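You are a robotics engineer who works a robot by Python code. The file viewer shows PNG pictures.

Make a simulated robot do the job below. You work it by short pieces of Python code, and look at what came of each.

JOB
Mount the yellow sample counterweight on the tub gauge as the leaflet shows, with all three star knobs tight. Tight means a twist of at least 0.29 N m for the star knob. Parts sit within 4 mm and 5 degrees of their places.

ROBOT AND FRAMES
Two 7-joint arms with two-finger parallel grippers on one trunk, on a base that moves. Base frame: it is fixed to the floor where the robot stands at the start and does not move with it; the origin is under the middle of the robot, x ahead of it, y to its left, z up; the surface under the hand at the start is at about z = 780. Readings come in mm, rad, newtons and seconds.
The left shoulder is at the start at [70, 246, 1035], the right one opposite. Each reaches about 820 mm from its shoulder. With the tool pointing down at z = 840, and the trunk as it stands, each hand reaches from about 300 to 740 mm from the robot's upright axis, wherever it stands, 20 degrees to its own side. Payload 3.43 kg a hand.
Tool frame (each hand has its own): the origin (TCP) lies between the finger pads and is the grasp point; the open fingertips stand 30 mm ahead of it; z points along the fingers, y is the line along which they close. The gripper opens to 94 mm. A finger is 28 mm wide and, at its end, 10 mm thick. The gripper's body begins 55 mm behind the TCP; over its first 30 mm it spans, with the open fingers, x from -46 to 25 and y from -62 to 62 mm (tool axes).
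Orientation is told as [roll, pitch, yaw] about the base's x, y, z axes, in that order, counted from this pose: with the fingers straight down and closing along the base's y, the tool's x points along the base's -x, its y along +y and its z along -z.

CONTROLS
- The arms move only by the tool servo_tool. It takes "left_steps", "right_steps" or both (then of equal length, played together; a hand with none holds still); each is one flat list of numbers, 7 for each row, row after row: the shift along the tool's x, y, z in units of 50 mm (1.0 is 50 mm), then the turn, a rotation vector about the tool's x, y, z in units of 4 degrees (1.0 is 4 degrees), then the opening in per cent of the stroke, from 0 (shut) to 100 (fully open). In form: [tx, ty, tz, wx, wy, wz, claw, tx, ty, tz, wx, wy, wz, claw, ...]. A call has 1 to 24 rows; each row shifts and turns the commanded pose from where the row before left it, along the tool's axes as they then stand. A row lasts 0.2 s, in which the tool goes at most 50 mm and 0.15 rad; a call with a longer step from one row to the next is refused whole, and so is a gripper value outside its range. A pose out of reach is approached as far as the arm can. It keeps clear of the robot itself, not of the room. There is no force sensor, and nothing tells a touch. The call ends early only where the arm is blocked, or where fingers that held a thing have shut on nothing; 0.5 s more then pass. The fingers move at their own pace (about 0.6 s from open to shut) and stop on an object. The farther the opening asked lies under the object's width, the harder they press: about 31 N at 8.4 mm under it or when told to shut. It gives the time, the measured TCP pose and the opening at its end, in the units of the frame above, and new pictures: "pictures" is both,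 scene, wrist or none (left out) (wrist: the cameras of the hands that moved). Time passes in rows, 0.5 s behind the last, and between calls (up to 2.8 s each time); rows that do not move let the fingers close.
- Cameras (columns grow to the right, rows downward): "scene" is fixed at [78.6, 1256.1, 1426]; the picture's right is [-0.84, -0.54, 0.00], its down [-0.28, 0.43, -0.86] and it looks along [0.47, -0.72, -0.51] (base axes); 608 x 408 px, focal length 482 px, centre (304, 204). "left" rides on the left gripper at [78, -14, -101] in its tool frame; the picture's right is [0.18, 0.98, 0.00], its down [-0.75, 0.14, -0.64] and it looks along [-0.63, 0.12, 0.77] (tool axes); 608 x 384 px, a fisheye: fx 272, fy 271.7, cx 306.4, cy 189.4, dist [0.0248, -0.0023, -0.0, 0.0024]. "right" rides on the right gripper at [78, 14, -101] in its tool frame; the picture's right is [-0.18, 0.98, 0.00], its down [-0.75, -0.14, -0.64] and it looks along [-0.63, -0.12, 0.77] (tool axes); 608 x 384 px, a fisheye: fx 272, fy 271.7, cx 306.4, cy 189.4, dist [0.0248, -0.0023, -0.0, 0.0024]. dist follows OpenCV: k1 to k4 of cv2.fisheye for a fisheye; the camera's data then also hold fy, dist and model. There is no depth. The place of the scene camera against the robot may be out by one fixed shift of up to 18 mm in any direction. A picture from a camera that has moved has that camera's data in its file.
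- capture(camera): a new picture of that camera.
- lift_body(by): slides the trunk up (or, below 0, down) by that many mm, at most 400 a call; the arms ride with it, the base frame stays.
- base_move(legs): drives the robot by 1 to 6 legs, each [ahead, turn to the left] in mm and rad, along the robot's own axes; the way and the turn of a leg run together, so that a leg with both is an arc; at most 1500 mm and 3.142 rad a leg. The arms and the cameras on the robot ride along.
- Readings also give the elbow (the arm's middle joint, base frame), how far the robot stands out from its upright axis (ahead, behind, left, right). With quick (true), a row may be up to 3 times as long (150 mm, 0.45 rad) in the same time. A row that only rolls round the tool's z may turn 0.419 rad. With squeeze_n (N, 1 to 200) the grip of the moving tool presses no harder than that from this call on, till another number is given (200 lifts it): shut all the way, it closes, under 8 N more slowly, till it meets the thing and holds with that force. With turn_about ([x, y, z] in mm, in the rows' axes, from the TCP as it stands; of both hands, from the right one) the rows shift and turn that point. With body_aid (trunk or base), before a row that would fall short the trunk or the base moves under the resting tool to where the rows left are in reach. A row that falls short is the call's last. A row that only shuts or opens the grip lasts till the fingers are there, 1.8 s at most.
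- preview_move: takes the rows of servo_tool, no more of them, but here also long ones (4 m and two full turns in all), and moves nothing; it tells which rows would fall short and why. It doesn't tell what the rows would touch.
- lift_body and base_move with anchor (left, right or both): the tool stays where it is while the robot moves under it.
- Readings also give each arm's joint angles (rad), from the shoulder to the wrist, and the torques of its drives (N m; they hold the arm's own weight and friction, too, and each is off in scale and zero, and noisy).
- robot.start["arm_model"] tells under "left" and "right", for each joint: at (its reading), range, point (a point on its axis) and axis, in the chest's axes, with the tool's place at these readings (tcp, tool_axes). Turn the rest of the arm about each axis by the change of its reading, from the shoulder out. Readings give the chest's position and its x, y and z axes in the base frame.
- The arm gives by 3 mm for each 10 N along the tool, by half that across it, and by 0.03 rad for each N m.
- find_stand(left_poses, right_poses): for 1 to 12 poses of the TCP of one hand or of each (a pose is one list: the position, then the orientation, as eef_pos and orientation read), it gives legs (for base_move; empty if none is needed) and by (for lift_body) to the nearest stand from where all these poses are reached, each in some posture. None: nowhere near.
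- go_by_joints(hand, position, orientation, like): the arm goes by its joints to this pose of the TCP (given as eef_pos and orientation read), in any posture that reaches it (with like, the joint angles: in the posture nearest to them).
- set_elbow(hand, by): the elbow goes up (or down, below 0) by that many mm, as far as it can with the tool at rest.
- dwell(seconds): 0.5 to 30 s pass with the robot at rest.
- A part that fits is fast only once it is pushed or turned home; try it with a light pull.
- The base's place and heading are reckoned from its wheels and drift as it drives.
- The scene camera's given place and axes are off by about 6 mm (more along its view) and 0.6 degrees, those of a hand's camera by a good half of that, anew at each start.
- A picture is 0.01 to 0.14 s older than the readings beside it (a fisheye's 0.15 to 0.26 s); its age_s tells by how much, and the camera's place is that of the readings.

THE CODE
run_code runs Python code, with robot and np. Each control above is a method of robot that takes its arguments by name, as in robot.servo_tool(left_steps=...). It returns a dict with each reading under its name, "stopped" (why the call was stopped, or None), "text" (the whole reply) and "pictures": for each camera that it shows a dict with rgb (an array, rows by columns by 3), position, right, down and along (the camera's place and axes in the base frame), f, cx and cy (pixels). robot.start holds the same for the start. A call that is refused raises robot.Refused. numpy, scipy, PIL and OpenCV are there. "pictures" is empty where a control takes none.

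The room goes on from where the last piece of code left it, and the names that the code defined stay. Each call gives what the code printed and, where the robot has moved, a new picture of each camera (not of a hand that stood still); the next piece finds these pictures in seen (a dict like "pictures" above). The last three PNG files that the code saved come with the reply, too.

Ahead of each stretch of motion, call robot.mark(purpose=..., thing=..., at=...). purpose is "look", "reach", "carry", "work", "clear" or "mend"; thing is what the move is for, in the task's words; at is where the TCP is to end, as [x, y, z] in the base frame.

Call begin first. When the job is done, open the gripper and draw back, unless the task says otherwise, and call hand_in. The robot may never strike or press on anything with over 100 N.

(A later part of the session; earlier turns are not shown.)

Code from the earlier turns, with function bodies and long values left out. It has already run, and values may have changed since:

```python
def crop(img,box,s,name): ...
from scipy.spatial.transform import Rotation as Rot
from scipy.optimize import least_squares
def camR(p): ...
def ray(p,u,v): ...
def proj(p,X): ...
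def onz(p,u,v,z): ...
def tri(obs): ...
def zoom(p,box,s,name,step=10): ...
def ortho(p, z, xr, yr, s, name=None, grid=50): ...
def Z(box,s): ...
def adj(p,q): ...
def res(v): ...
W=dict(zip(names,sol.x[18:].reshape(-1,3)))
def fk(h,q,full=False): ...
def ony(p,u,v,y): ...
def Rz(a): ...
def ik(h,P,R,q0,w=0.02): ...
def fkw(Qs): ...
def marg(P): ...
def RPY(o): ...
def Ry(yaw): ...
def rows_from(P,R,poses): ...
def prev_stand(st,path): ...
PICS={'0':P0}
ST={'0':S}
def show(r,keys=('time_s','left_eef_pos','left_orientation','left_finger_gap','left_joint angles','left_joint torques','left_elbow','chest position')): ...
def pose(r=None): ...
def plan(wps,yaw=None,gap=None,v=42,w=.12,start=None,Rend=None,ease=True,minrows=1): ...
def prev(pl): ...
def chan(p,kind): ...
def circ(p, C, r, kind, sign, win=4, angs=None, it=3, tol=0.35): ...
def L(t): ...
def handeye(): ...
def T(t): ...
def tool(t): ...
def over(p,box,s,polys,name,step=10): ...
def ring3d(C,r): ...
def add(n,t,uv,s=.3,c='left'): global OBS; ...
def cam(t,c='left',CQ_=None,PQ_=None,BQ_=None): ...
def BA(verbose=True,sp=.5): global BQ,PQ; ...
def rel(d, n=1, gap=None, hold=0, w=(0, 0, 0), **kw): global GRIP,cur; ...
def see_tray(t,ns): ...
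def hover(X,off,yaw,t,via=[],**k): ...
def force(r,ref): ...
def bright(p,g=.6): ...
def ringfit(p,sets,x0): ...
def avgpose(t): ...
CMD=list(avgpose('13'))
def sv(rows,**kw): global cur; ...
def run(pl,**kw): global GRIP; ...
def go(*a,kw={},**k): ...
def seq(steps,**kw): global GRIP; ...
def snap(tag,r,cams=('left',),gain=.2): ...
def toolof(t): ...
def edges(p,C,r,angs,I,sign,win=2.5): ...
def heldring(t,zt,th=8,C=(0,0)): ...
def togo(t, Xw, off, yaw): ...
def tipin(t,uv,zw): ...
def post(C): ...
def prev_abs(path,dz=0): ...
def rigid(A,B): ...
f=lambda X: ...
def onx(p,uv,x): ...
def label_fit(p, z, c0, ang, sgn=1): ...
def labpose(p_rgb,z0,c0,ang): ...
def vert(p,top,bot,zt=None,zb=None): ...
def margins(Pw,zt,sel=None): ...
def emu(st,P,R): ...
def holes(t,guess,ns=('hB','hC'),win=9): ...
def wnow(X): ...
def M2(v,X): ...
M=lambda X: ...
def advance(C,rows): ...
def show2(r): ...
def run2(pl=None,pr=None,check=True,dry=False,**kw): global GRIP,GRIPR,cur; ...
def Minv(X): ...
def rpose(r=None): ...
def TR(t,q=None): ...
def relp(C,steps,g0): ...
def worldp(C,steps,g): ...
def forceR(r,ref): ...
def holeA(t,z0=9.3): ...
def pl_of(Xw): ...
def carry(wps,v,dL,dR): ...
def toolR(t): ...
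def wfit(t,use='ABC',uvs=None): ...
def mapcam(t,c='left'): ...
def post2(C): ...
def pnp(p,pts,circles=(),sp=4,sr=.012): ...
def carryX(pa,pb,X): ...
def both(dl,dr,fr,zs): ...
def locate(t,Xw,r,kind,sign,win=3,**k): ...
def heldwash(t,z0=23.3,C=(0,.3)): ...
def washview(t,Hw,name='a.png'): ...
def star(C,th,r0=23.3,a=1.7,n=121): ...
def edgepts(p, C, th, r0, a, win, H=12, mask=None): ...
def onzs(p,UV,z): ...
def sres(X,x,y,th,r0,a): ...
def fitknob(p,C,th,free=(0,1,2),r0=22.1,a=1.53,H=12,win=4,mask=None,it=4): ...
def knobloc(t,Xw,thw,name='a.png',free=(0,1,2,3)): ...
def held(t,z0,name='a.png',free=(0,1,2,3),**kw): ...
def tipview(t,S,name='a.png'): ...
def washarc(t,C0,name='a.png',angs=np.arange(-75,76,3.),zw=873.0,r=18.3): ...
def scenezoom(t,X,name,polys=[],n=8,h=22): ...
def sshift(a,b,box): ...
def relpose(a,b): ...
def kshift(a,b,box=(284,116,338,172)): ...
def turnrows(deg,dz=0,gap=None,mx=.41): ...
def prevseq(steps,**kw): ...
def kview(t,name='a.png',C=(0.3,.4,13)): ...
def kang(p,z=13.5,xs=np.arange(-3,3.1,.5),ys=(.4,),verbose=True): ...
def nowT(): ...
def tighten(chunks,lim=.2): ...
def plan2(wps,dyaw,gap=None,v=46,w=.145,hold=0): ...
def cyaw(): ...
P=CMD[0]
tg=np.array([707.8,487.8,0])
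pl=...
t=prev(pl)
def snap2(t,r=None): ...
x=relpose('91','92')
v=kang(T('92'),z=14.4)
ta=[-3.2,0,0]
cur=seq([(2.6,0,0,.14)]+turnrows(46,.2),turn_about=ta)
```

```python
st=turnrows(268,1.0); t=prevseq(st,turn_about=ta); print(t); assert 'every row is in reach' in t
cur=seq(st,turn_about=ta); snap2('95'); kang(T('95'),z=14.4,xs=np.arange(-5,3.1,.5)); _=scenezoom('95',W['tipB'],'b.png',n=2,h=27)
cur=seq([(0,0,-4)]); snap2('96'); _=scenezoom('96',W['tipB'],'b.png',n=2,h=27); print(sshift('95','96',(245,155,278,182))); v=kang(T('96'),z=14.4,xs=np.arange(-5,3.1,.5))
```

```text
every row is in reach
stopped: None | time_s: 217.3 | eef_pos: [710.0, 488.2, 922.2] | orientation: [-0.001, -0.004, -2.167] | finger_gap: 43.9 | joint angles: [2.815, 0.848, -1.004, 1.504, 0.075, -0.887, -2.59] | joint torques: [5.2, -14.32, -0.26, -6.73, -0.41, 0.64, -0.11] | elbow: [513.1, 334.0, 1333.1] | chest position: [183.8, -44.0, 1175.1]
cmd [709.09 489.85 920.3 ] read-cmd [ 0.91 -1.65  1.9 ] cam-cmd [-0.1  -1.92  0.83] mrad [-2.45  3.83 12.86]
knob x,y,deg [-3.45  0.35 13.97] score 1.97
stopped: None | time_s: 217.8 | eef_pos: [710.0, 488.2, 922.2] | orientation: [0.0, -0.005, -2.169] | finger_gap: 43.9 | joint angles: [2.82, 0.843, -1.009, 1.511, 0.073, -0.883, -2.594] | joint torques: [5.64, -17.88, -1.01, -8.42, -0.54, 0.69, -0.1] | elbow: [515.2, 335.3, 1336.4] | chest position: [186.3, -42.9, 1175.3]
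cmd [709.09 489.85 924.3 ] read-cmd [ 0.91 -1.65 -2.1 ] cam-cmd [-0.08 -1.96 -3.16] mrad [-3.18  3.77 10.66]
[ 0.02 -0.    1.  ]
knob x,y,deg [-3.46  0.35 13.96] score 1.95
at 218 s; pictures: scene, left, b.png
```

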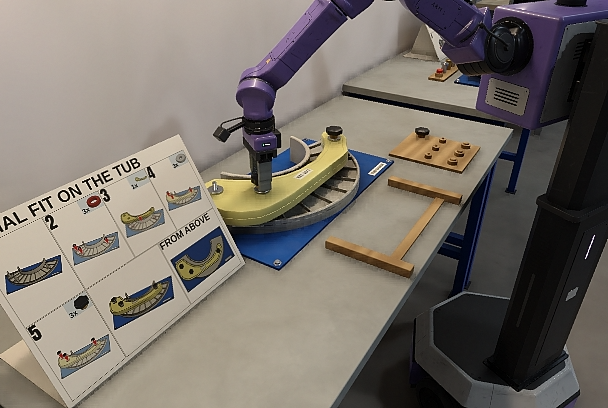

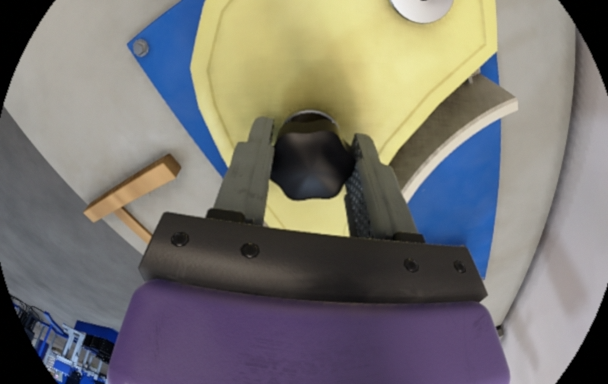

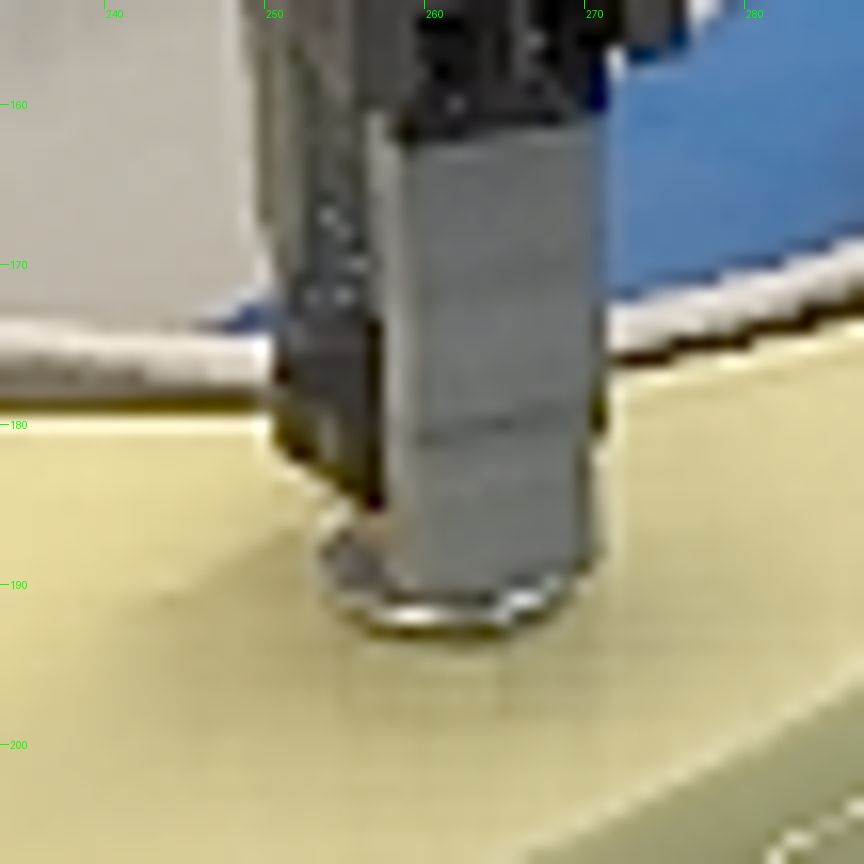

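```python
def status(tag=None):
    v=kang(nowT(),z=13.5,xs=np.arange(-5,4.1,.5),verbose=False); tq=cur['left_joint torques'][6]
    e=(cur['left_orientation'][2]-cyaw()+np.pi)%(2*np.pi)-np.pi
    print('   knob',v,'tq7',tq,'lag',round(e*1e3,1),'read-cmd',pose(cur)[0]-CMD[0]); return v,tq
def regrip(deg,first=(0,0,0)):
    st=([(first[0],first[1],first[2],0,57)] if any(first) else [])+[(0,0,0,0,57)]+turnrows(-deg,0)+[(0,0,0,0,0)]
    t=prevseq(st); assert 'every row is in reach' in t,t
    seq(st); return status()
def stroke(deg,dz=None):
    st=turnrows(deg,deg/240 if dz is None else dz); t=prevseq(st); assert 'every row is in reach' in t,t
    seq(st); return status()
tot=322
for i in range(3):
    v0,_=regrip(330,(-3.6,0,2.0) if i==0 else (0,0,0))
    v,tq=stroke(330); tot+=330
    if tq<-.2 or abs(v[2]-v0[2])>5: break
print(tot); snap2('97'); _=scenezoom('97',W['tipB'],'b.png',n=2,h=27); kview('97')
```

```text
stopped: None | time_s: 222.4 | eef_pos: [707.3, 486.7, 921.6] | orientation: [0.004, -0.002, -2.702] | finger_gap: 43.9 | joint angles: [2.056, 0.51, -1.171, 1.52, 1.358, -1.19, 2.562] | joint torques: [9.13, -7.23, -6.82, -3.84, -0.02, 0.14, -0.01] | elbow: [618.6, 211.6, 1273.5] | chest position: [186.1, -42.4, 1175.2]
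   knob [ -1.74   0.31 -15.84] tq7 -0.01 lag 1.2 read-cmd [ 0.27 -0.2  -0.7 ]
stopped: None | time_s: 226.1 | eef_pos: [708.0, 487.8, 919.0] | orientation: [0.004, -0.002, -2.177] | finger_gap: 43.9 | joint angles: [2.801, 0.827, -1.012, 1.525, 0.11, -0.867, -2.63] | joint torques: [5.23, -14.19, -0.85, -5.36, -0.37, -0.43, -0.09] | elbow: [515.5, 329.8, 1335.3] | chest position: [185.5, -40.9, 1173.6]
   knob [ -1.71   0.35 -16.03] tq7 -0.09 lag 2.6 read-cmd [ 0.97  0.9  -1.92]
stopped: None | time_s: 230.8 | eef_pos: [708.4, 487.8, 919.5] | orientation: [0.006, -0.002, -2.7] | finger_gap: 43.9 | joint angles: [2.051, 0.513, -1.169, 1.518, 1.367, -1.19, 2.559] | joint torques: [9.41, -5.42, -7.77, -3.73, -0.08, 0.36, 0.01] | elbow: [619.3, 213.6, 1276.9] | chest position: [184.6, -42.5, 1175.7]
   knob [-2.14  0.17 13.77] tq7 0.01 lag 3.2 read-cmd [ 1.37  0.9  -1.42]
stopped: None | time_s: 234.5 | eef_pos: [708.8, 486.6, 918.2] | orientation: [0.004, 0.003, -2.179] | finger_gap: 43.8 | joint angles: [2.779, 0.827, -1.009, 1.525, 0.129, -0.852, -2.655] | joint torques: [6.07, -15.43, -1.29, -6.68, -0.51, -0.02, -0.09] | elbow: [516.6, 327.2, 1336.5] | chest position: [186.4, -42.1, 1175.7]
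   knob [-2.07  0.39 13.78] tq7 -0.09 lag 0.6 read-cmd [ 1.77 -0.3  -1.35]
stopped: None | time_s: 239.2 | eef_pos: [706.6, 486.7, 918.8] | orientation: [0.003, 0.0, -2.699] | finger_gap: 43.8 | joint angles: [2.051, 0.51, -1.166, 1.525, 1.365, -1.18, 2.552] | joint torques: [9.76, -6.39, -6.61, -3.83, 0.13, 0.12, -0.03] | elbow: [618.1, 209.5, 1277.1] | chest position: [185.1, -41.5, 1174.5]
   knob [ -0.89   0.34 -16.15] tq7 -0.03 lag 4.2 read-cmd [-0.43 -0.2  -0.75]
stopped: None | time_s: 242.9 | eef_pos: [707.2, 486.7, 915.4] | orientation: [0.004, 0.002, -2.178] | finger_gap: 43.8 | joint angles: [2.742, 0.817, -1.005, 1.525, 0.18, -0.848, -2.686] | joint torques: [5.34, -15.24, -1.38, -7.03, -0.38, 0.22, -0.01] | elbow: [524.8, 323.0, 1334.8] | chest position: [184.7, -42.4, 1175.3]
   knob [ -0.87   0.34 -15.75] tq7 -0.01 lag 1.6 read-cmd [ 0.17 -0.2  -2.77]
1312
cmd [707.03 486.9  918.17] read-cmd [ 0.17 -0.2  -2.77] cam-cmd [ 1.97 -1.33 -1.56] mrad [ 0.32 -2.66  0.91]
at 243 s; pictures: scene, left, b.png, a.png
```

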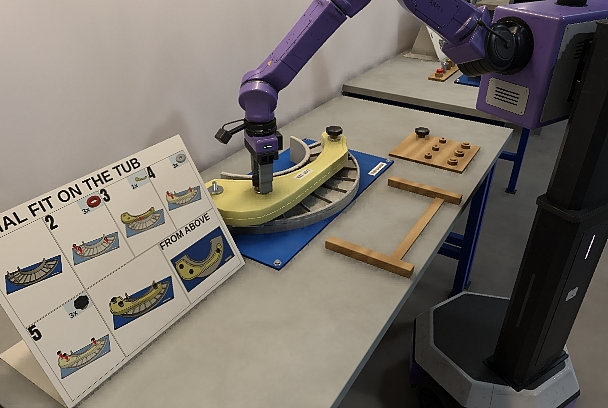

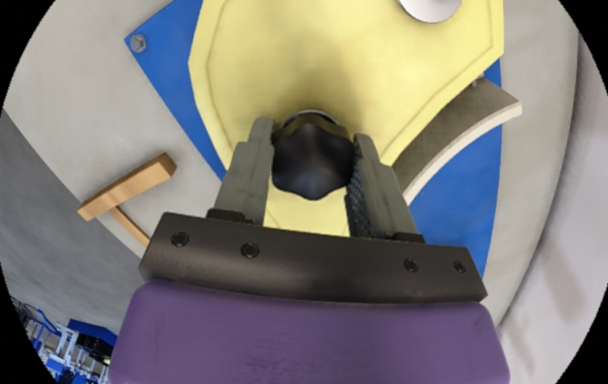

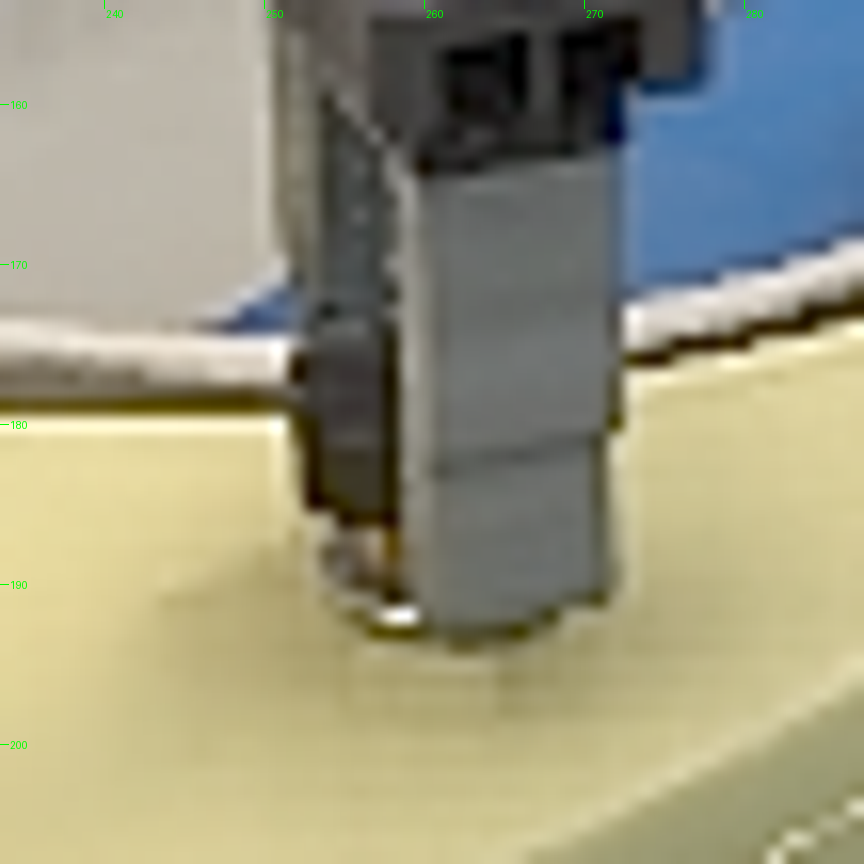

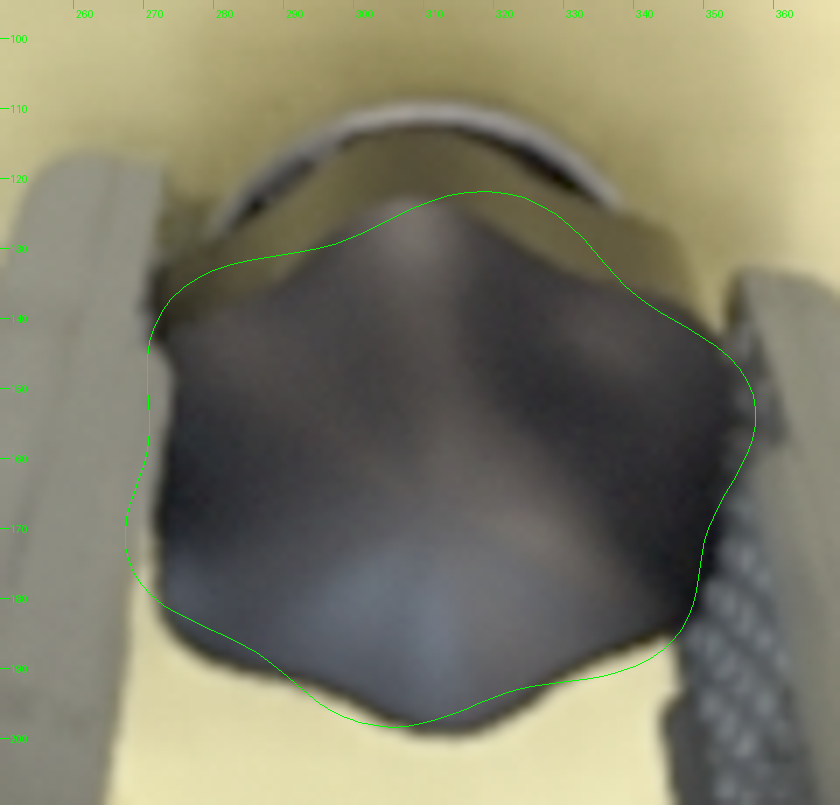

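```python
def finish(first,room,v0):
    done=0; a=first
    while a>=6:
        v,tq=stroke(a); done+=a; net=-tq-.04; slip=abs((v[2]-v0[2]+30)%60-30)
        if net>.48 or slip>6: return done,net,slip
        a=min(room-done,65 if net<.1 else (.62-net)/.0085)
    return done,net,slip
v0,_=regrip(330)
print(finish(228,330,v0)); snap2('98'); _=scenezoom('98',W['tipB'],'b.png',n=2,h=27); kview('98')
```

```text
stopped: None | time_s: 248.3 | eef_pos: [708.6, 487.6, 916.7] | orientation: [0.007, -0.003, -2.703] | finger_gap: 43.8 | joint angles: [2.04, 0.513, -1.162, 1.517, 1.374, -1.189, 2.555] | joint torques: [10.25, -7.79, -7.19, -3.89, -0.08, -0.19, 0.07] | elbow: [619.3, 208.8, 1272.7] | chest position: [186.5, -41.4, 1175.0]
   knob [-2.66  0.58 14.8 ] tq7 0.07 lag 0.2 read-cmd [ 1.57  0.7  -1.47]
stopped: None | time_s: 251.1 | eef_pos: [707.1, 488.2, 915.9] | orientation: [0.002, -0.001, -0.379] | finger_gap: 44.8 | joint angles: [2.391, 0.656, -1.052, 1.525, 0.789, -0.927, -1.237] | joint torques: [8.4, -12.39, -2.33, -6.27, -0.23, -0.44, -0.61] | elbow: [575.8, 265.5, 1322.5] | chest position: [186.5, -41.4, 1175.0]
   knob [-3.67  0.42  4.23] tq7 -0.61 lag 20.3 read-cmd [ 0.07  1.3  -1.32]
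(228, 0.57, np.float64(10.567585681268405))
cmd [707.03 486.9  917.22] read-cmd [ 0.07  1.3  -1.32] cam-cmd [-0.25  0.87 -1.92] mrad [ 1.47  0.59 18.95]
at 251 s; pictures: scene, left, b.png, a.png
```

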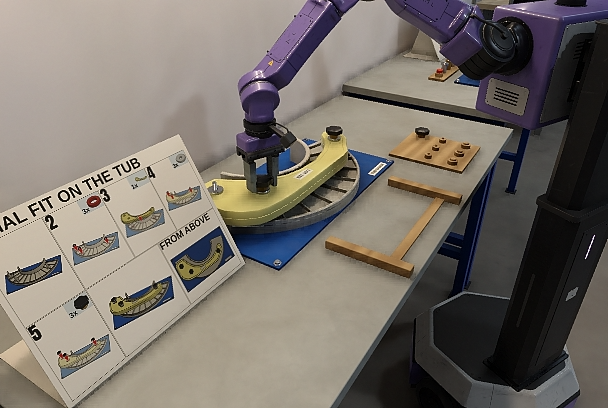

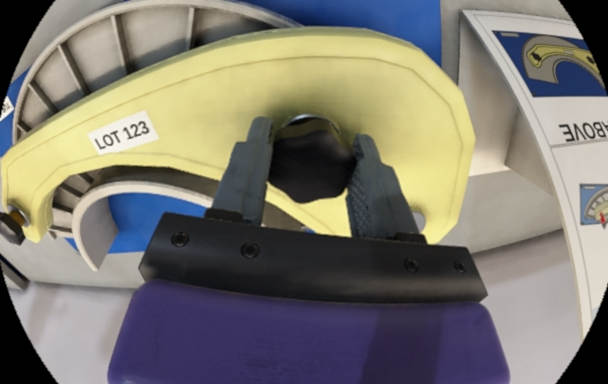

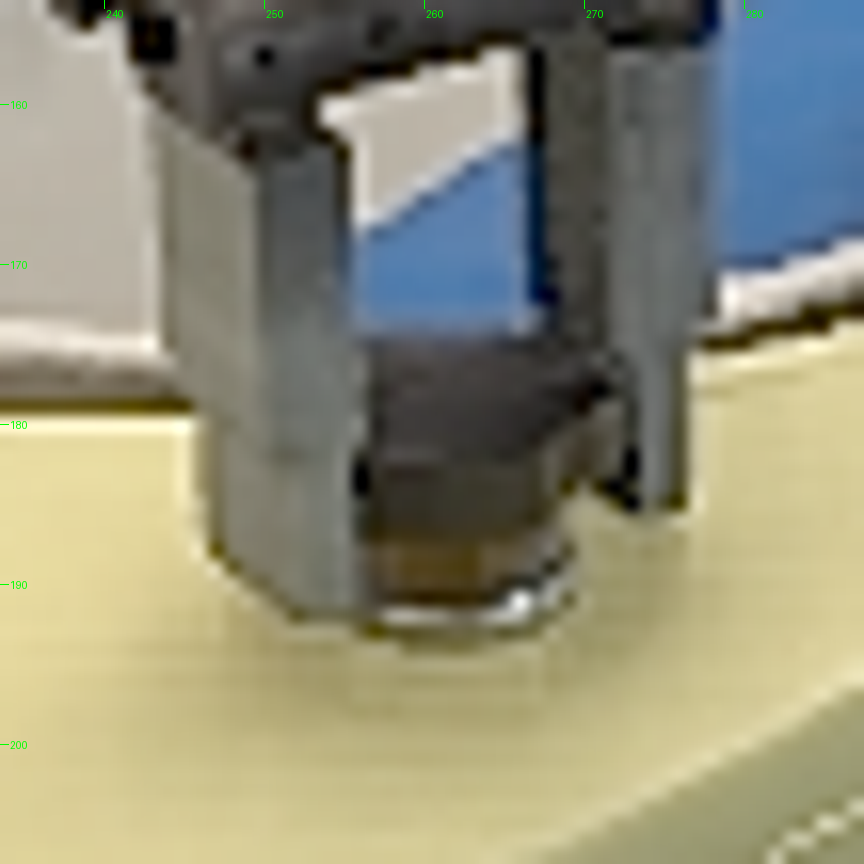

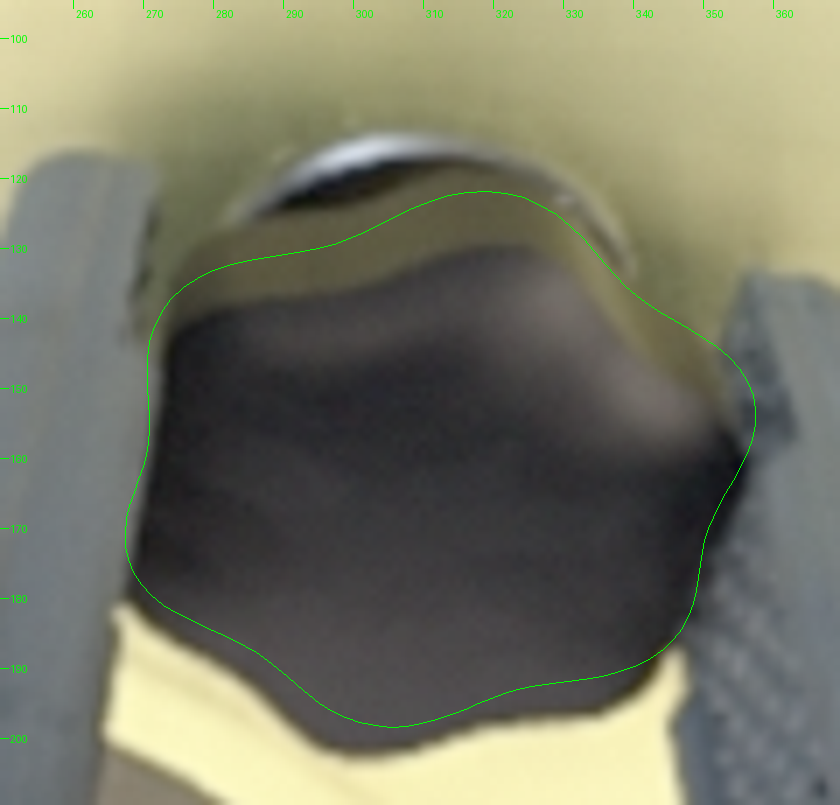

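```python
robot.mark(purpose='clear',thing='second star knob',at=[707,487,917])
cur=seq([(0,0,0,0,58)]); vB=kang(nowT(),xs=np.arange(-5,4.1,.5),ys=(-2,-1,0,1,2,3)); snap2('99')
robot.mark(purpose='reach',thing='third star knob',at=[585.4,-226.3,825])
P=CMD[0]
pl=plan2([P+[0,0,30],(712,430,965),(715,280,975),(690,110,972),(640,-80,925),(590,-213,874),(585.2,-226.5,853)],.11-cyaw(),v=48); t=prev(pl); print(len(pl[1]),t)
if 'every row is in reach' in t:
    cur=run(pl); snap('100',cur); PICS['100']['left']=robot.capture(camera='left')['pictures']['left']; k=knobloc('100',W['knob3'],.11)
```

```text
stopped: None | time_s: 252.3 | eef_pos: [707.1, 486.6, 916.4] | orientation: [0.003, 0.001, -0.401] | finger_gap: 58.0 | joint angles: [2.393, 0.654, -1.049, 1.527, 0.784, -0.927, -1.251] | joint torques: [8.49, -11.87, -3.59, -5.14, 0.0, 0.04, -0.08] | elbow: [575.8, 265.5, 1322.5] | chest position: [186.2, -41.9, 1175.0]
knob x,y,deg [-1.4   1.06  2.06] score 1.74
cmd [707.03 486.9  917.22] read-cmd [ 0.07 -0.3  -0.82] cam-cmd [ 0.41 -0.26 -0.43] mrad [ 2.47  2.   -2.2 ]
18 left hand would fall short: row 15 (row 15: the arm would meet the robot's body; short by 11.0 mm and 0.0 rad; another posture of the arm reaches the last pose; with body_aid the robot looks for a place from which the rows are in reach)
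at 252 s; pictures: scene, left
```

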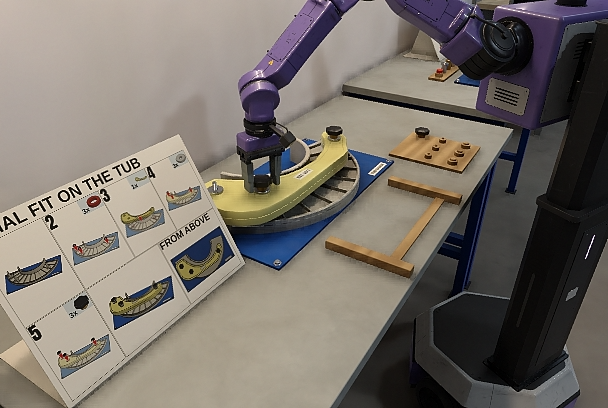

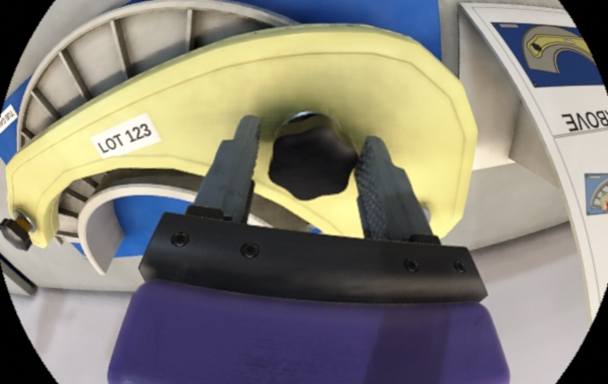

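```python
E=[(590,-213,874),(585.2,-226.5,853)]
paths={'orig':[P+[0,0,30],(712,430,965),(715,280,975),(690,110,972),(640,-80,925)],
'straight':[P+[0,0,30],(697,430,958),(668,280,960),(640,110,950),(610,-80,920)],
'inner':[P+[0,0,30],(685,430,958),(635,280,955),(605,110,940),(595,-80,910)],
'outer':[P+[0,0,30],(725,430,965),(760,280,975),(750,110,972),(680,-80,925)]}
for n,wp in paths.items():
    for y in (.11,.11-np.pi/3):
        for v in (48,37):
            pl=plan2(wp+E,y-cyaw(),v=v); pl=(pl[0],pl[1]+[(pl[1][-1][0]-[0,0,27.5],pl[1][-1][1],pl[1][-1][2])]); print(n,round(y,2),v,len(pl[1]),prev(pl)[:130])
```

```text
orig 0.11 48 19 left hand would fall short: row 15 (row 15: the arm would meet the robot's body; short by 11.0 mm and 0.0 rad; another posture of 
orig 0.11 37 24 left hand would fall short: row 19 (row 19: the arm would meet the robot's body; short by 12.0 mm and 0.0 rad; another posture of 
orig -0.94 48 19 left hand would fall short: row 16 (row 16: the arm would meet the robot's body; short by 46.0 mm and 0.035 rad; another posture o
orig -0.94 37 24 left hand would fall short: row 21 (row 21: the arm would meet the robot's body; short by 36.0 mm and 0.017 rad; another posture o
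straight 0.11 48 19 left hand would fall short: row 15 (row 15: the arm would meet the robot's body; short by 41.0 mm and 0.035 rad; another posture o
straight 0.11 37 24 left hand would fall short: row 19 (row 19: the arm would meet the robot's body; short by 35.0 mm and 0.017 rad; another posture o
straight -0.94 48 19 left hand would fall short: row 16 (row 16: the arm would meet the robot's body; short by 33.0 mm and 0.017 rad; another posture o
straight -0.94 37 24 left hand would fall short: row 20 (row 20: the arm would meet the robot's body; short by 23.0 mm and 0.017 rad; another posture o
inner 0.11 48 19 left hand would fall short: row 14 (row 14: the arm would meet the robot's body; short by 10.0 mm and 0.0 rad; another posture of 
inner 0.11 37 24 left hand would fall short: row 18 (row 18: the arm would meet the robot's body; short by 11.0 mm and 0.0 rad; another posture of 
inner -0.94 48 19 left hand would fall short: row 15 (row 15: the arm would meet the robot's body; short by 22.0 mm and 0.017 rad; another posture o
inner -0.94 37 24 left hand would fall short: row 19 (row 19: the arm would meet the robot's body; short by 8.0 mm and 0.0 rad; another posture of t
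outer 0.11 48 20 left hand would fall short: row 16 (row 16: the arm would meet the robot's body; short by 12.0 mm and 0.0 rad; another posture of 
outer 0.11 37 25 left hand would fall short: row 10 (row 10: the arm would meet the robot's body; short by 24.0 mm and 0.017 rad; another posture o
outer -0.94 48 20 left hand would fall short: row 17 (row 17: the arm would meet the robot's body; short by 11.0 mm and 0.0 rad; another posture of 
outer -0.94 37 25 left hand would fall short: row 11 (row 11: the arm would meet the robot's body; short by 35.0 mm and 0.017 rad; another posture o
at 252 s; pictures: scene
```

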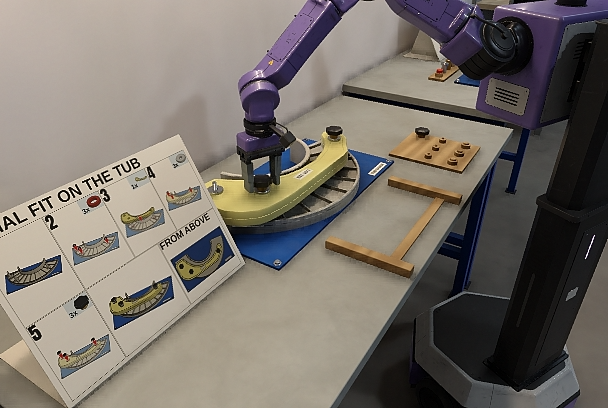

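```python
def fkw(q):
    Tt,RR=fk('left',q)[:2]; A=np.array(cur['chest axes'],float); return np.array(cur['chest position'])+A.T@Tt, A.T@RR
q0=np.array(cur['left_joint angles']); print(fkw(q0), pose(cur))
def ik(Pd,Rd,like):
    def r(q):
        Tt,RR=fkw(q); return np.r_[Tt-Pd,Rot.from_matrix(RR@Rd.T).as_rotvec()*300,(q-like)*1.]
    return least_squares(r,np.array(like,float)).x
qa=ik(np.array([707,470,985]),CMD[1],q0); qb=ik(np.array([595,-200,985]),Ry(.11),[2.4,.15,.75,1.9,-.7,-.95,1.8]); print(qa,qb)
for u in np.linspace(0,1,11):
    Tt,RR=fkw(qa+(qb-qa)*u); print(Tt,np.degrees(np.arccos(-RR[2,2].clip(-1,1))).round(1))
```

```text
(array([708.72, 486.38, 916.06]), array([[-0.92,  0.39, -0.  ],
       [ 0.39,  0.92,  0.  ],
       [ 0.  ,  0.  , -1.  ]])) (array([707.1, 486.6, 916.4]), array([[-0.92,  0.39,  0.  ],
       [ 0.39,  0.92,  0.  ],
       [ 0.  ,  0.  , -1.  ]]))
[ 2.51  0.49 -1.14  1.61  0.79 -1.05 -1.18] [ 2.36  0.13  0.76  1.84 -0.49 -1.06  1.91]
[707. 470. 985.] 0.1
[735.03 399.94 965.82] 4.6
[753.62 327.87 951.67] 8.4
[762.93 255.23 942.01] 11.1
[763.33 183.14 936.4 ] 12.9
[755.24 112.39 934.55] 13.6
[738.99  43.57 936.35] 13.1
[714.8  -22.81 941.91] 11.5
[682.71 -86.14 951.52] 8.8
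[ 642.75 -145.6   965.68] 5.0
[ 595. -200.  985.] 0.0
at 252 s; pictures: none, as the robot has not moved
```

```python
pl=plan2([P+[0,0,30],(705,430,965),(695,280,975),(670,110,975),(635,-40,965)],.35,v=48); t=prev(pl); print(len(pl[1]),t)
assert 'every row is in reach' in t
cur=run(pl); snap2('100')
qa=np.array(cur['left_joint angles']); qb=ik(np.array([587,-222,900]),Ry(.11),[2.3,-.05,.65,1.85,-.65,-.8,1.9]); print(qa,qb)
for u in np.linspace(0,1,6):
    Tt,RR=fkw(qa+(qb-qa)*u); print(Tt,np.degrees(np.arccos(-RR[2,2].clip(-1,1))).round(1))
pl=plan2([(595,-200,890),(585.2,-226.5,853)],.11-cyaw(),v=48); print(prev(pl))
```

```text
13 every row is in reach
stopped: None | time_s: 256.5 | eef_pos: [635.5, -37.7, 964.8] | orientation: [0.001, -0.002, -0.046] | finger_gap: 58.0 | joint angles: [2.751, -0.297, 0.059, 2.187, 0.637, -0.675, 0.339] | joint torques: [10.05, 3.2, -2.65, -4.86, 0.06, -0.1, 0.08] | elbow: [434.8, 15.0, 1414.9] | chest position: [185.0, -43.6, 1174.0]
cmd [635. -40. 965.] read-cmd [ 0.5  2.3 -0.2] cam-cmd [-0.03  1.36 -0.4 ] mrad [-0.58 -1.44  3.84]
[ 2.75 -0.3   0.06  2.19  0.64 -0.68  0.34] [ 2.2  -0.05  0.67  1.74 -0.57 -0.85  1.89]
[635.72 -39.1  963.94] 0.2
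[615.45 -68.86 939.36] 5.6
[ 599.5  -101.04  920.53] 8.5
[ 588.82 -137.35  907.36] 8.3
[ 584.22 -178.12  900.28] 5.4
[ 587. -222.  900.] 0.0
every row is in reach
at 256 s; pictures: scene, left
```

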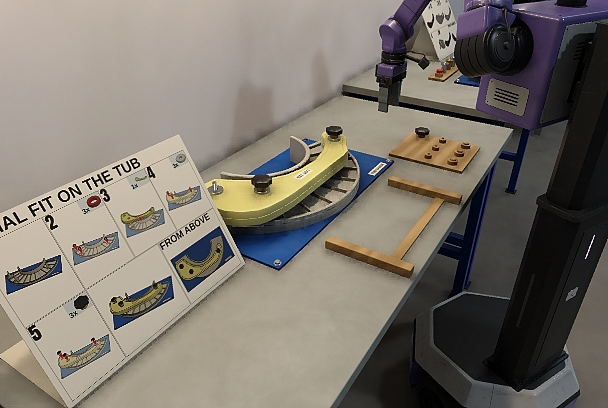

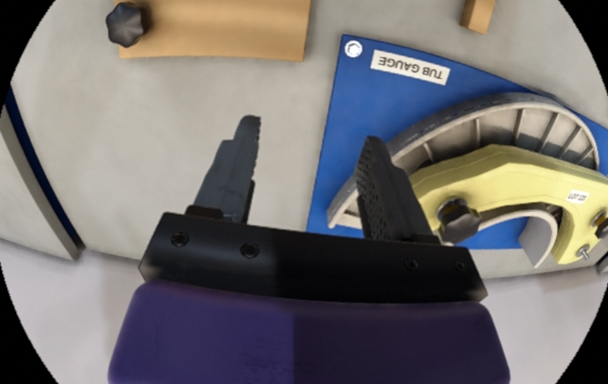

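```python
pl=plan2([(594,-198,893),(585.2,-226.8,853)],.11-cyaw(),v=46); e=pl[1][-1]
t=prev((pl[0],pl[1]+[(e[0]+[0,-5,-14],e[1],e[2]),(e[0]+[-3,-6,-28],e[1],e[2])])); print(t)
assert 'every row is in reach' in t
cur=run(pl); snap('101',cur); PICS['101']['left']=robot.capture(camera='left')['pictures']['left']; k=knobloc('101',W['knob3'],.11)
```

```text
every row is in reach
stopped: None | time_s: 260.3 | eef_pos: [584.8, -225.1, 850.4] | orientation: [-0.003, 0.004, 0.112] | finger_gap: 58.0 | joint angles: [2.11, -0.159, 0.581, 1.674, -0.564, -0.723, 1.827] | joint torques: [15.1, 3.16, 2.98, -3.85, 0.04, 0.02, -0.04] | elbow: [558.1, -9.6, 1299.6] | chest position: [185.3, -42.6, 1175.2]
cmd [ 585.2 -226.8  853. ] read-cmd [-0.4  1.7 -2.6] cam-cmd [-0.24  0.54 -2.83] mrad [-4.99  2.74  1.76]
tool [-0.53  0.7  39.71] expected [-0.6  -0.39 39.71] th [-0.09  0.1 ] r0 22.38 (50, 45) 0.1 world [ 585.31 -225.42  811.3 ]
at 260 s; pictures: scene, left, a.png
```

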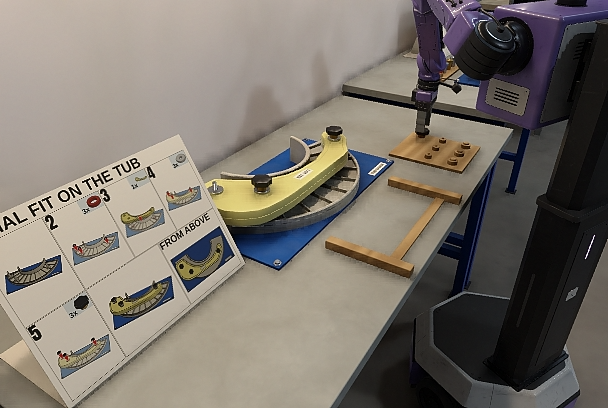

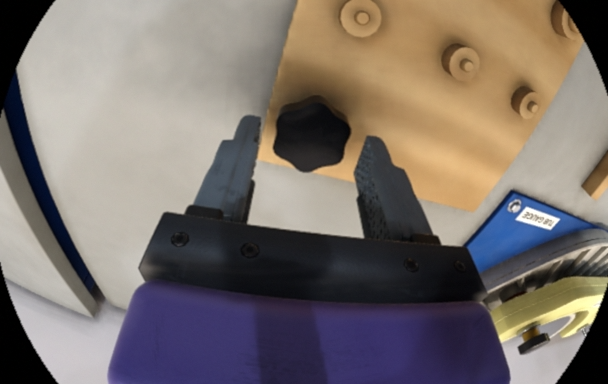

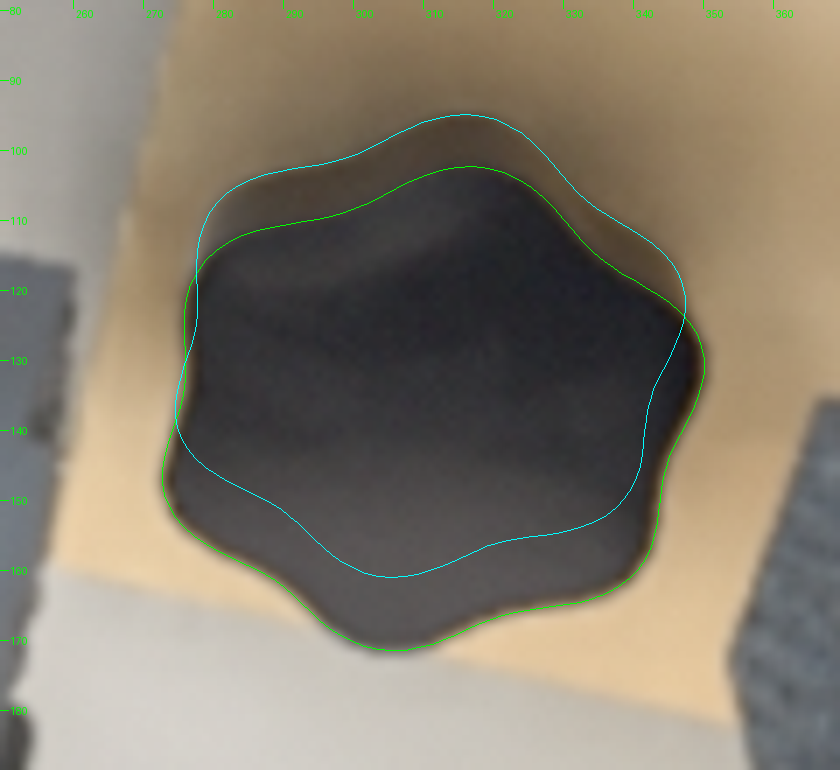

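```python
dz=CMD[0][2]-826.0
cur=seq([(k['C'][0]+.3,k['C'][1]-.33,13),(0,0,dz-13),(0,0,0,0,0)])
snap('102',cur); P,R=avgpose('102'); zk=(2*P[2]+CMD[0][2])/3-811.3; K=held('102',zk); kang(T('102'),z=zk)
P=CMD[0]; tg=np.array([795.6,549.3,0])
wpC=[P+[0,0,25],P+[12,25,65],(675,-30,960),(735,135,985),(778,350,980),tg+[0,-28,966],tg+[0,0,951],tg+[0,0,941.5]]
for y in (3.2,3.4,3.5,3.6,3.7,3.85):
    pl=plan2(wpC,y-cyaw(),w=.149,v=49); print(y,len(pl[1]),prev(pl)[:150])
print(cur['text'])
```

```text
stopped: None | time_s: 262.0 | eef_pos: [586.9, -225.9, 825.2] | orientation: [0.0, 0.001, 0.111] | finger_gap: 45.0 | joint angles: [2.051, -0.195, 0.543, 1.634, -0.583, -0.679, 1.819] | joint torques: [14.19, 3.79, 3.01, -4.11, 0.14, -0.04, -0.03] | elbow: [561.1, -22.5, 1282.5] | chest position: [185.2, -42.5, 1175.2]
cmd [ 585.31 -226.21  826.  ] read-cmd [ 1.59  0.31 -0.8 ] cam-cmd [0.36 0.18 0.06] mrad [0.17 0.4  0.44]
held [ 0.87  0.44 14.43] th -0.13 r0 22.39 (31, 18) 0.09
knob x,y,deg [ 0.87  0.38 -0.05] score 1.69
3.2 22 every row is in reach
3.4 24 every row is in reach
3.5 24 every row is in reach
3.6 25 every row is in reach
3.7 26 left hand would fall short: row 13, 14 (row 13: joint 7 at its end (1 is at the shoulder); short by 17.0 mm and 0.087 rad; another posture of the arm 
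3.85 27 left hand would fall short: row 13, 14 (row 13: joint 7 at its end (1 is at the shoulder); short by 29.0 mm and 0.122 rad; another posture of the arm 
time_s: 262.0
left_eef_pos: [586.9, -225.9, 825.2]
left_orientation: [0.0, 0.001, 0.111]
left_finger_gap: 45.0
left_joint angles: [2.051, -0.195, 0.543, 1.634, -0.583, -0.679, 1.819]
left_joint torques: [14.19, 3.79, 3.01, -4.11, 0.14, -0.04, -0.03]
left_elbow: [561.1, -22.5, 1282.5]
right_eef_pos: [470.6, -358.2, 1228.0]
right_orientation: [-0.002, -0.004, -1.412]
right_finger_gap: 93.7
right_joint angles: [2.731, 0.735, 0.981, 1.908, 1.745, 1.984, -1.881]
right_joint torques: [10.11, -2.28, 6.22, -5.76, 0.01, -0.07, 0.12]
right_elbow: [164.6, -501.5, 1377.8]
left joints allow a turn about the tool's z of: [5.411, -0.873]
trunk travel left (down, up): [-755.0, 85.0]
robot x, y, heading: [185.7, -43.5, -0.434]
stands out: [497.0, 272.0, 310.0, 499.0]
chest position: [185.2, -42.5, 1175.2]
chest axes: [[0.9075, -0.42, 0.0], [0.42, 0.9075, 0.0001], [0.0, -0.0001, 1.0]]
at 262 s; pictures: scene, left, a.png
```

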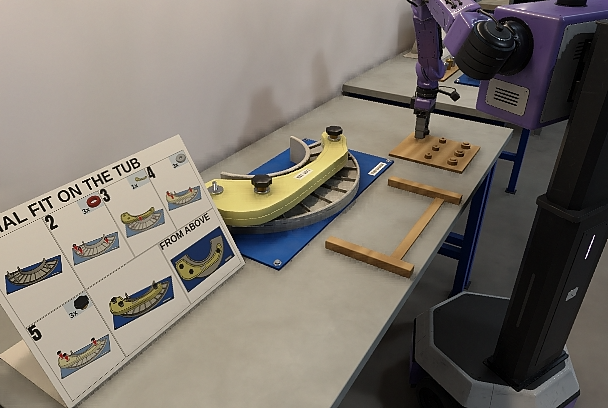

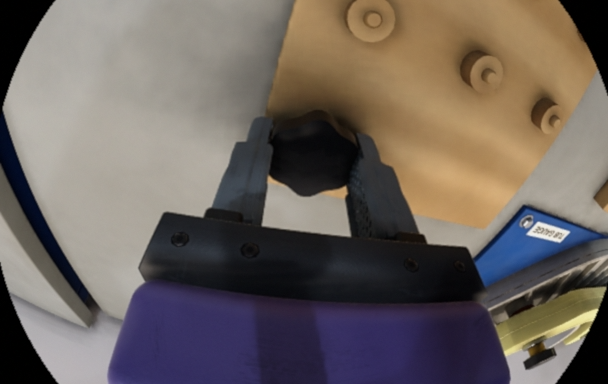

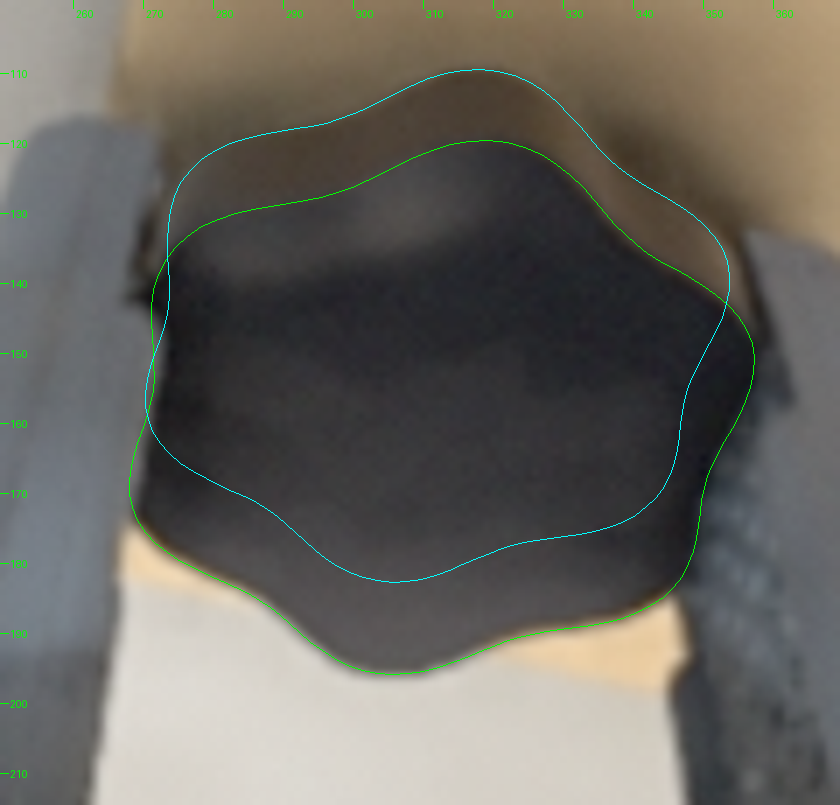

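```python
Hk=np.array([.87,.4,14.4]); yC=3.4
robot.mark(purpose='carry',thing='third star knob',at=[795,549,922])
tg=np.array([795.9,549.2,0])-Ry(yC)@np.r_[Hk[0],Hk[1]-.33,0]
wpC=[P+[0,0,25],P+[12,25,65],(675,-30,960),(735,135,985),(778,350,980),tg+[0,-28,966],tg+[0,0,951],tg+[0,0,941.5]]
pl=plan2(wpC,yC-cyaw(),w=.149,v=49); t=prev(pl); assert 'every row is in reach' in t
cur=run(pl); snap('103',cur); PICS['103']['left']=robot.capture(camera='left')['pictures']['left']
kang(T('103'),z=14.4); Cw=washarc('103',[0,.4]); _=scenezoom('103',W['tipC'],'b.png',n=3,h=27); print(cur["left joints allow a turn about the tool's z of"])
```

```text
stopped: None | time_s: 268.2 | eef_pos: [796.1, 548.9, 939.0] | orientation: [-0.005, 0.001, -2.881] | finger_gap: 45.0 | joint angles: [2.293, 1.005, -0.719, 0.82, 0.447, -1.312, 3.012] | joint torques: [7.67, -12.25, -0.61, -7.79, 0.09, 0.0, -0.01] | elbow: [565.7, 334.1, 1250.3] | chest position: [185.5, -42.1, 1175.5]
cmd [795.04 549.05 941.5 ] read-cmd [ 1.06 -0.15 -2.5 ] cam-cmd [ 1.76 -2.69 -3.05] mrad [4.84 0.47 0.7 ]
knob x,y,deg [0.77 0.34 0.06] score 2.0
washer in tool [-0.72 -0.11 66.47] rms 0.1 world [795.7  547.87 872.26]
[6.283, 0.0]
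at 268 s; pictures: scene, left, a.png, b.png
```

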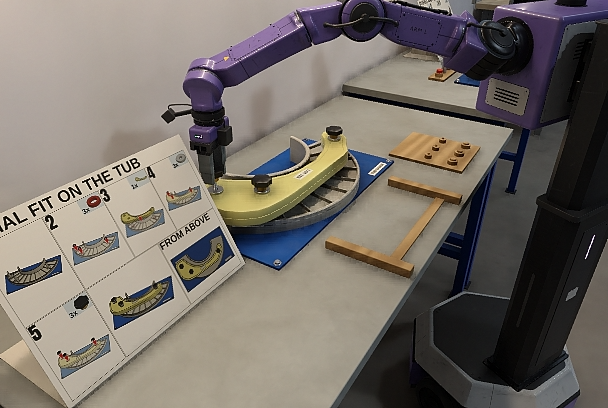

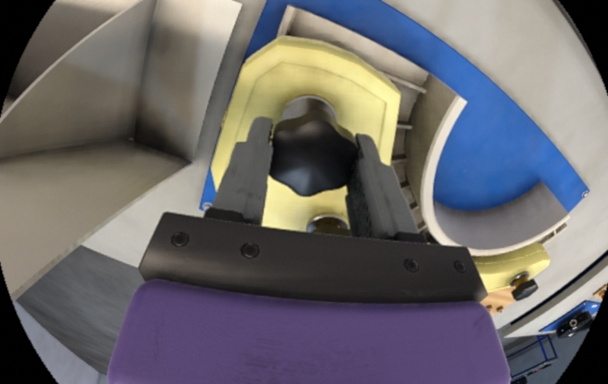

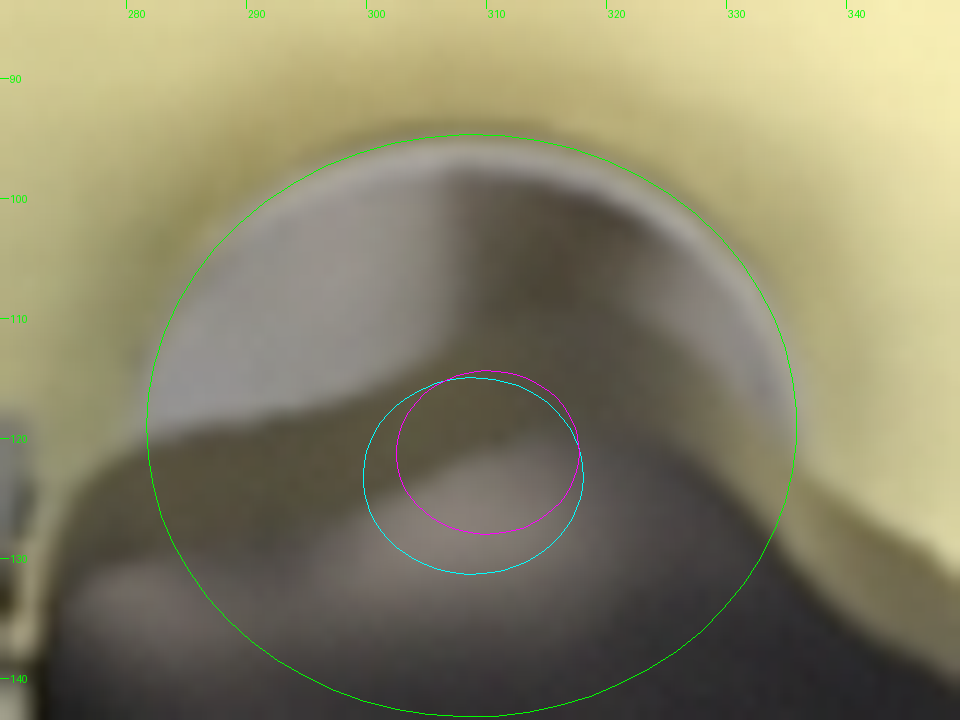

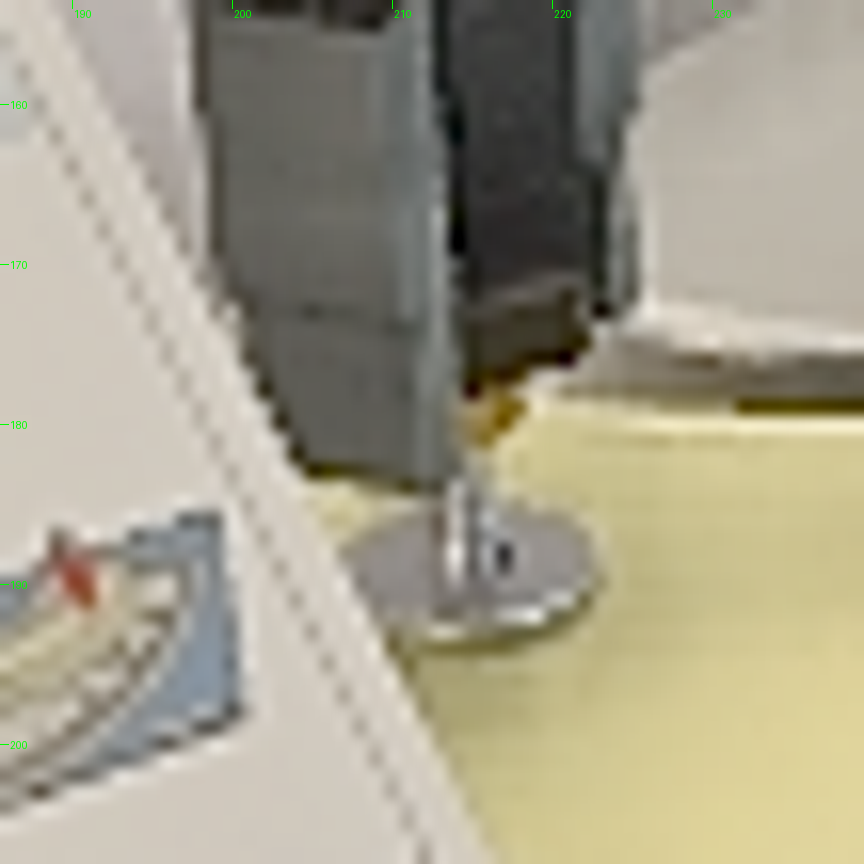

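```python
cur=seq([(-2.4,-.7,1,.04),(0,0,1.5,.04),(0,0,6)]); snap2('104'); v=kang(T('104'),z=14.4); Cw=washarc('104',[0,.4],angs=np.arange(-60,61,3.)); _=scenezoom('104',W['tipC'],'b.png',n=2,h=27)
print(force(cur,ST['103']))
```

```text
stopped: None | time_s: 269.3 | eef_pos: [796.4, 548.1, 931.3] | orientation: [-0.002, 0.001, -2.964] | finger_gap: 45.0 | joint angles: [2.285, 1.021, -0.7, 0.82, 0.428, -1.299, 2.927] | joint torques: [7.99, -12.19, -0.61, -7.71, 0.07, 0.14, -0.1] | elbow: [565.6, 335.9, 1249.8] | chest position: [186.0, -41.7, 1174.8]
cmd [792.82 548.83 932.45] read-cmd [ 3.58 -0.73 -1.15] cam-cmd [ 1.17 -2.03 -0.5 ] mrad [ 1.04  0.54 -1.56]
knob x,y,deg [0.8  0.4  0.14] score 1.91
washer in tool [ 0.82  0.34 58.9 ] rms 0.1 world [796.03 547.38 872.73]
[ 2.4   3.47 -0.81 -0.78  0.67  0.13]
at 269 s; pictures: scene, left, a.png, b.png
```

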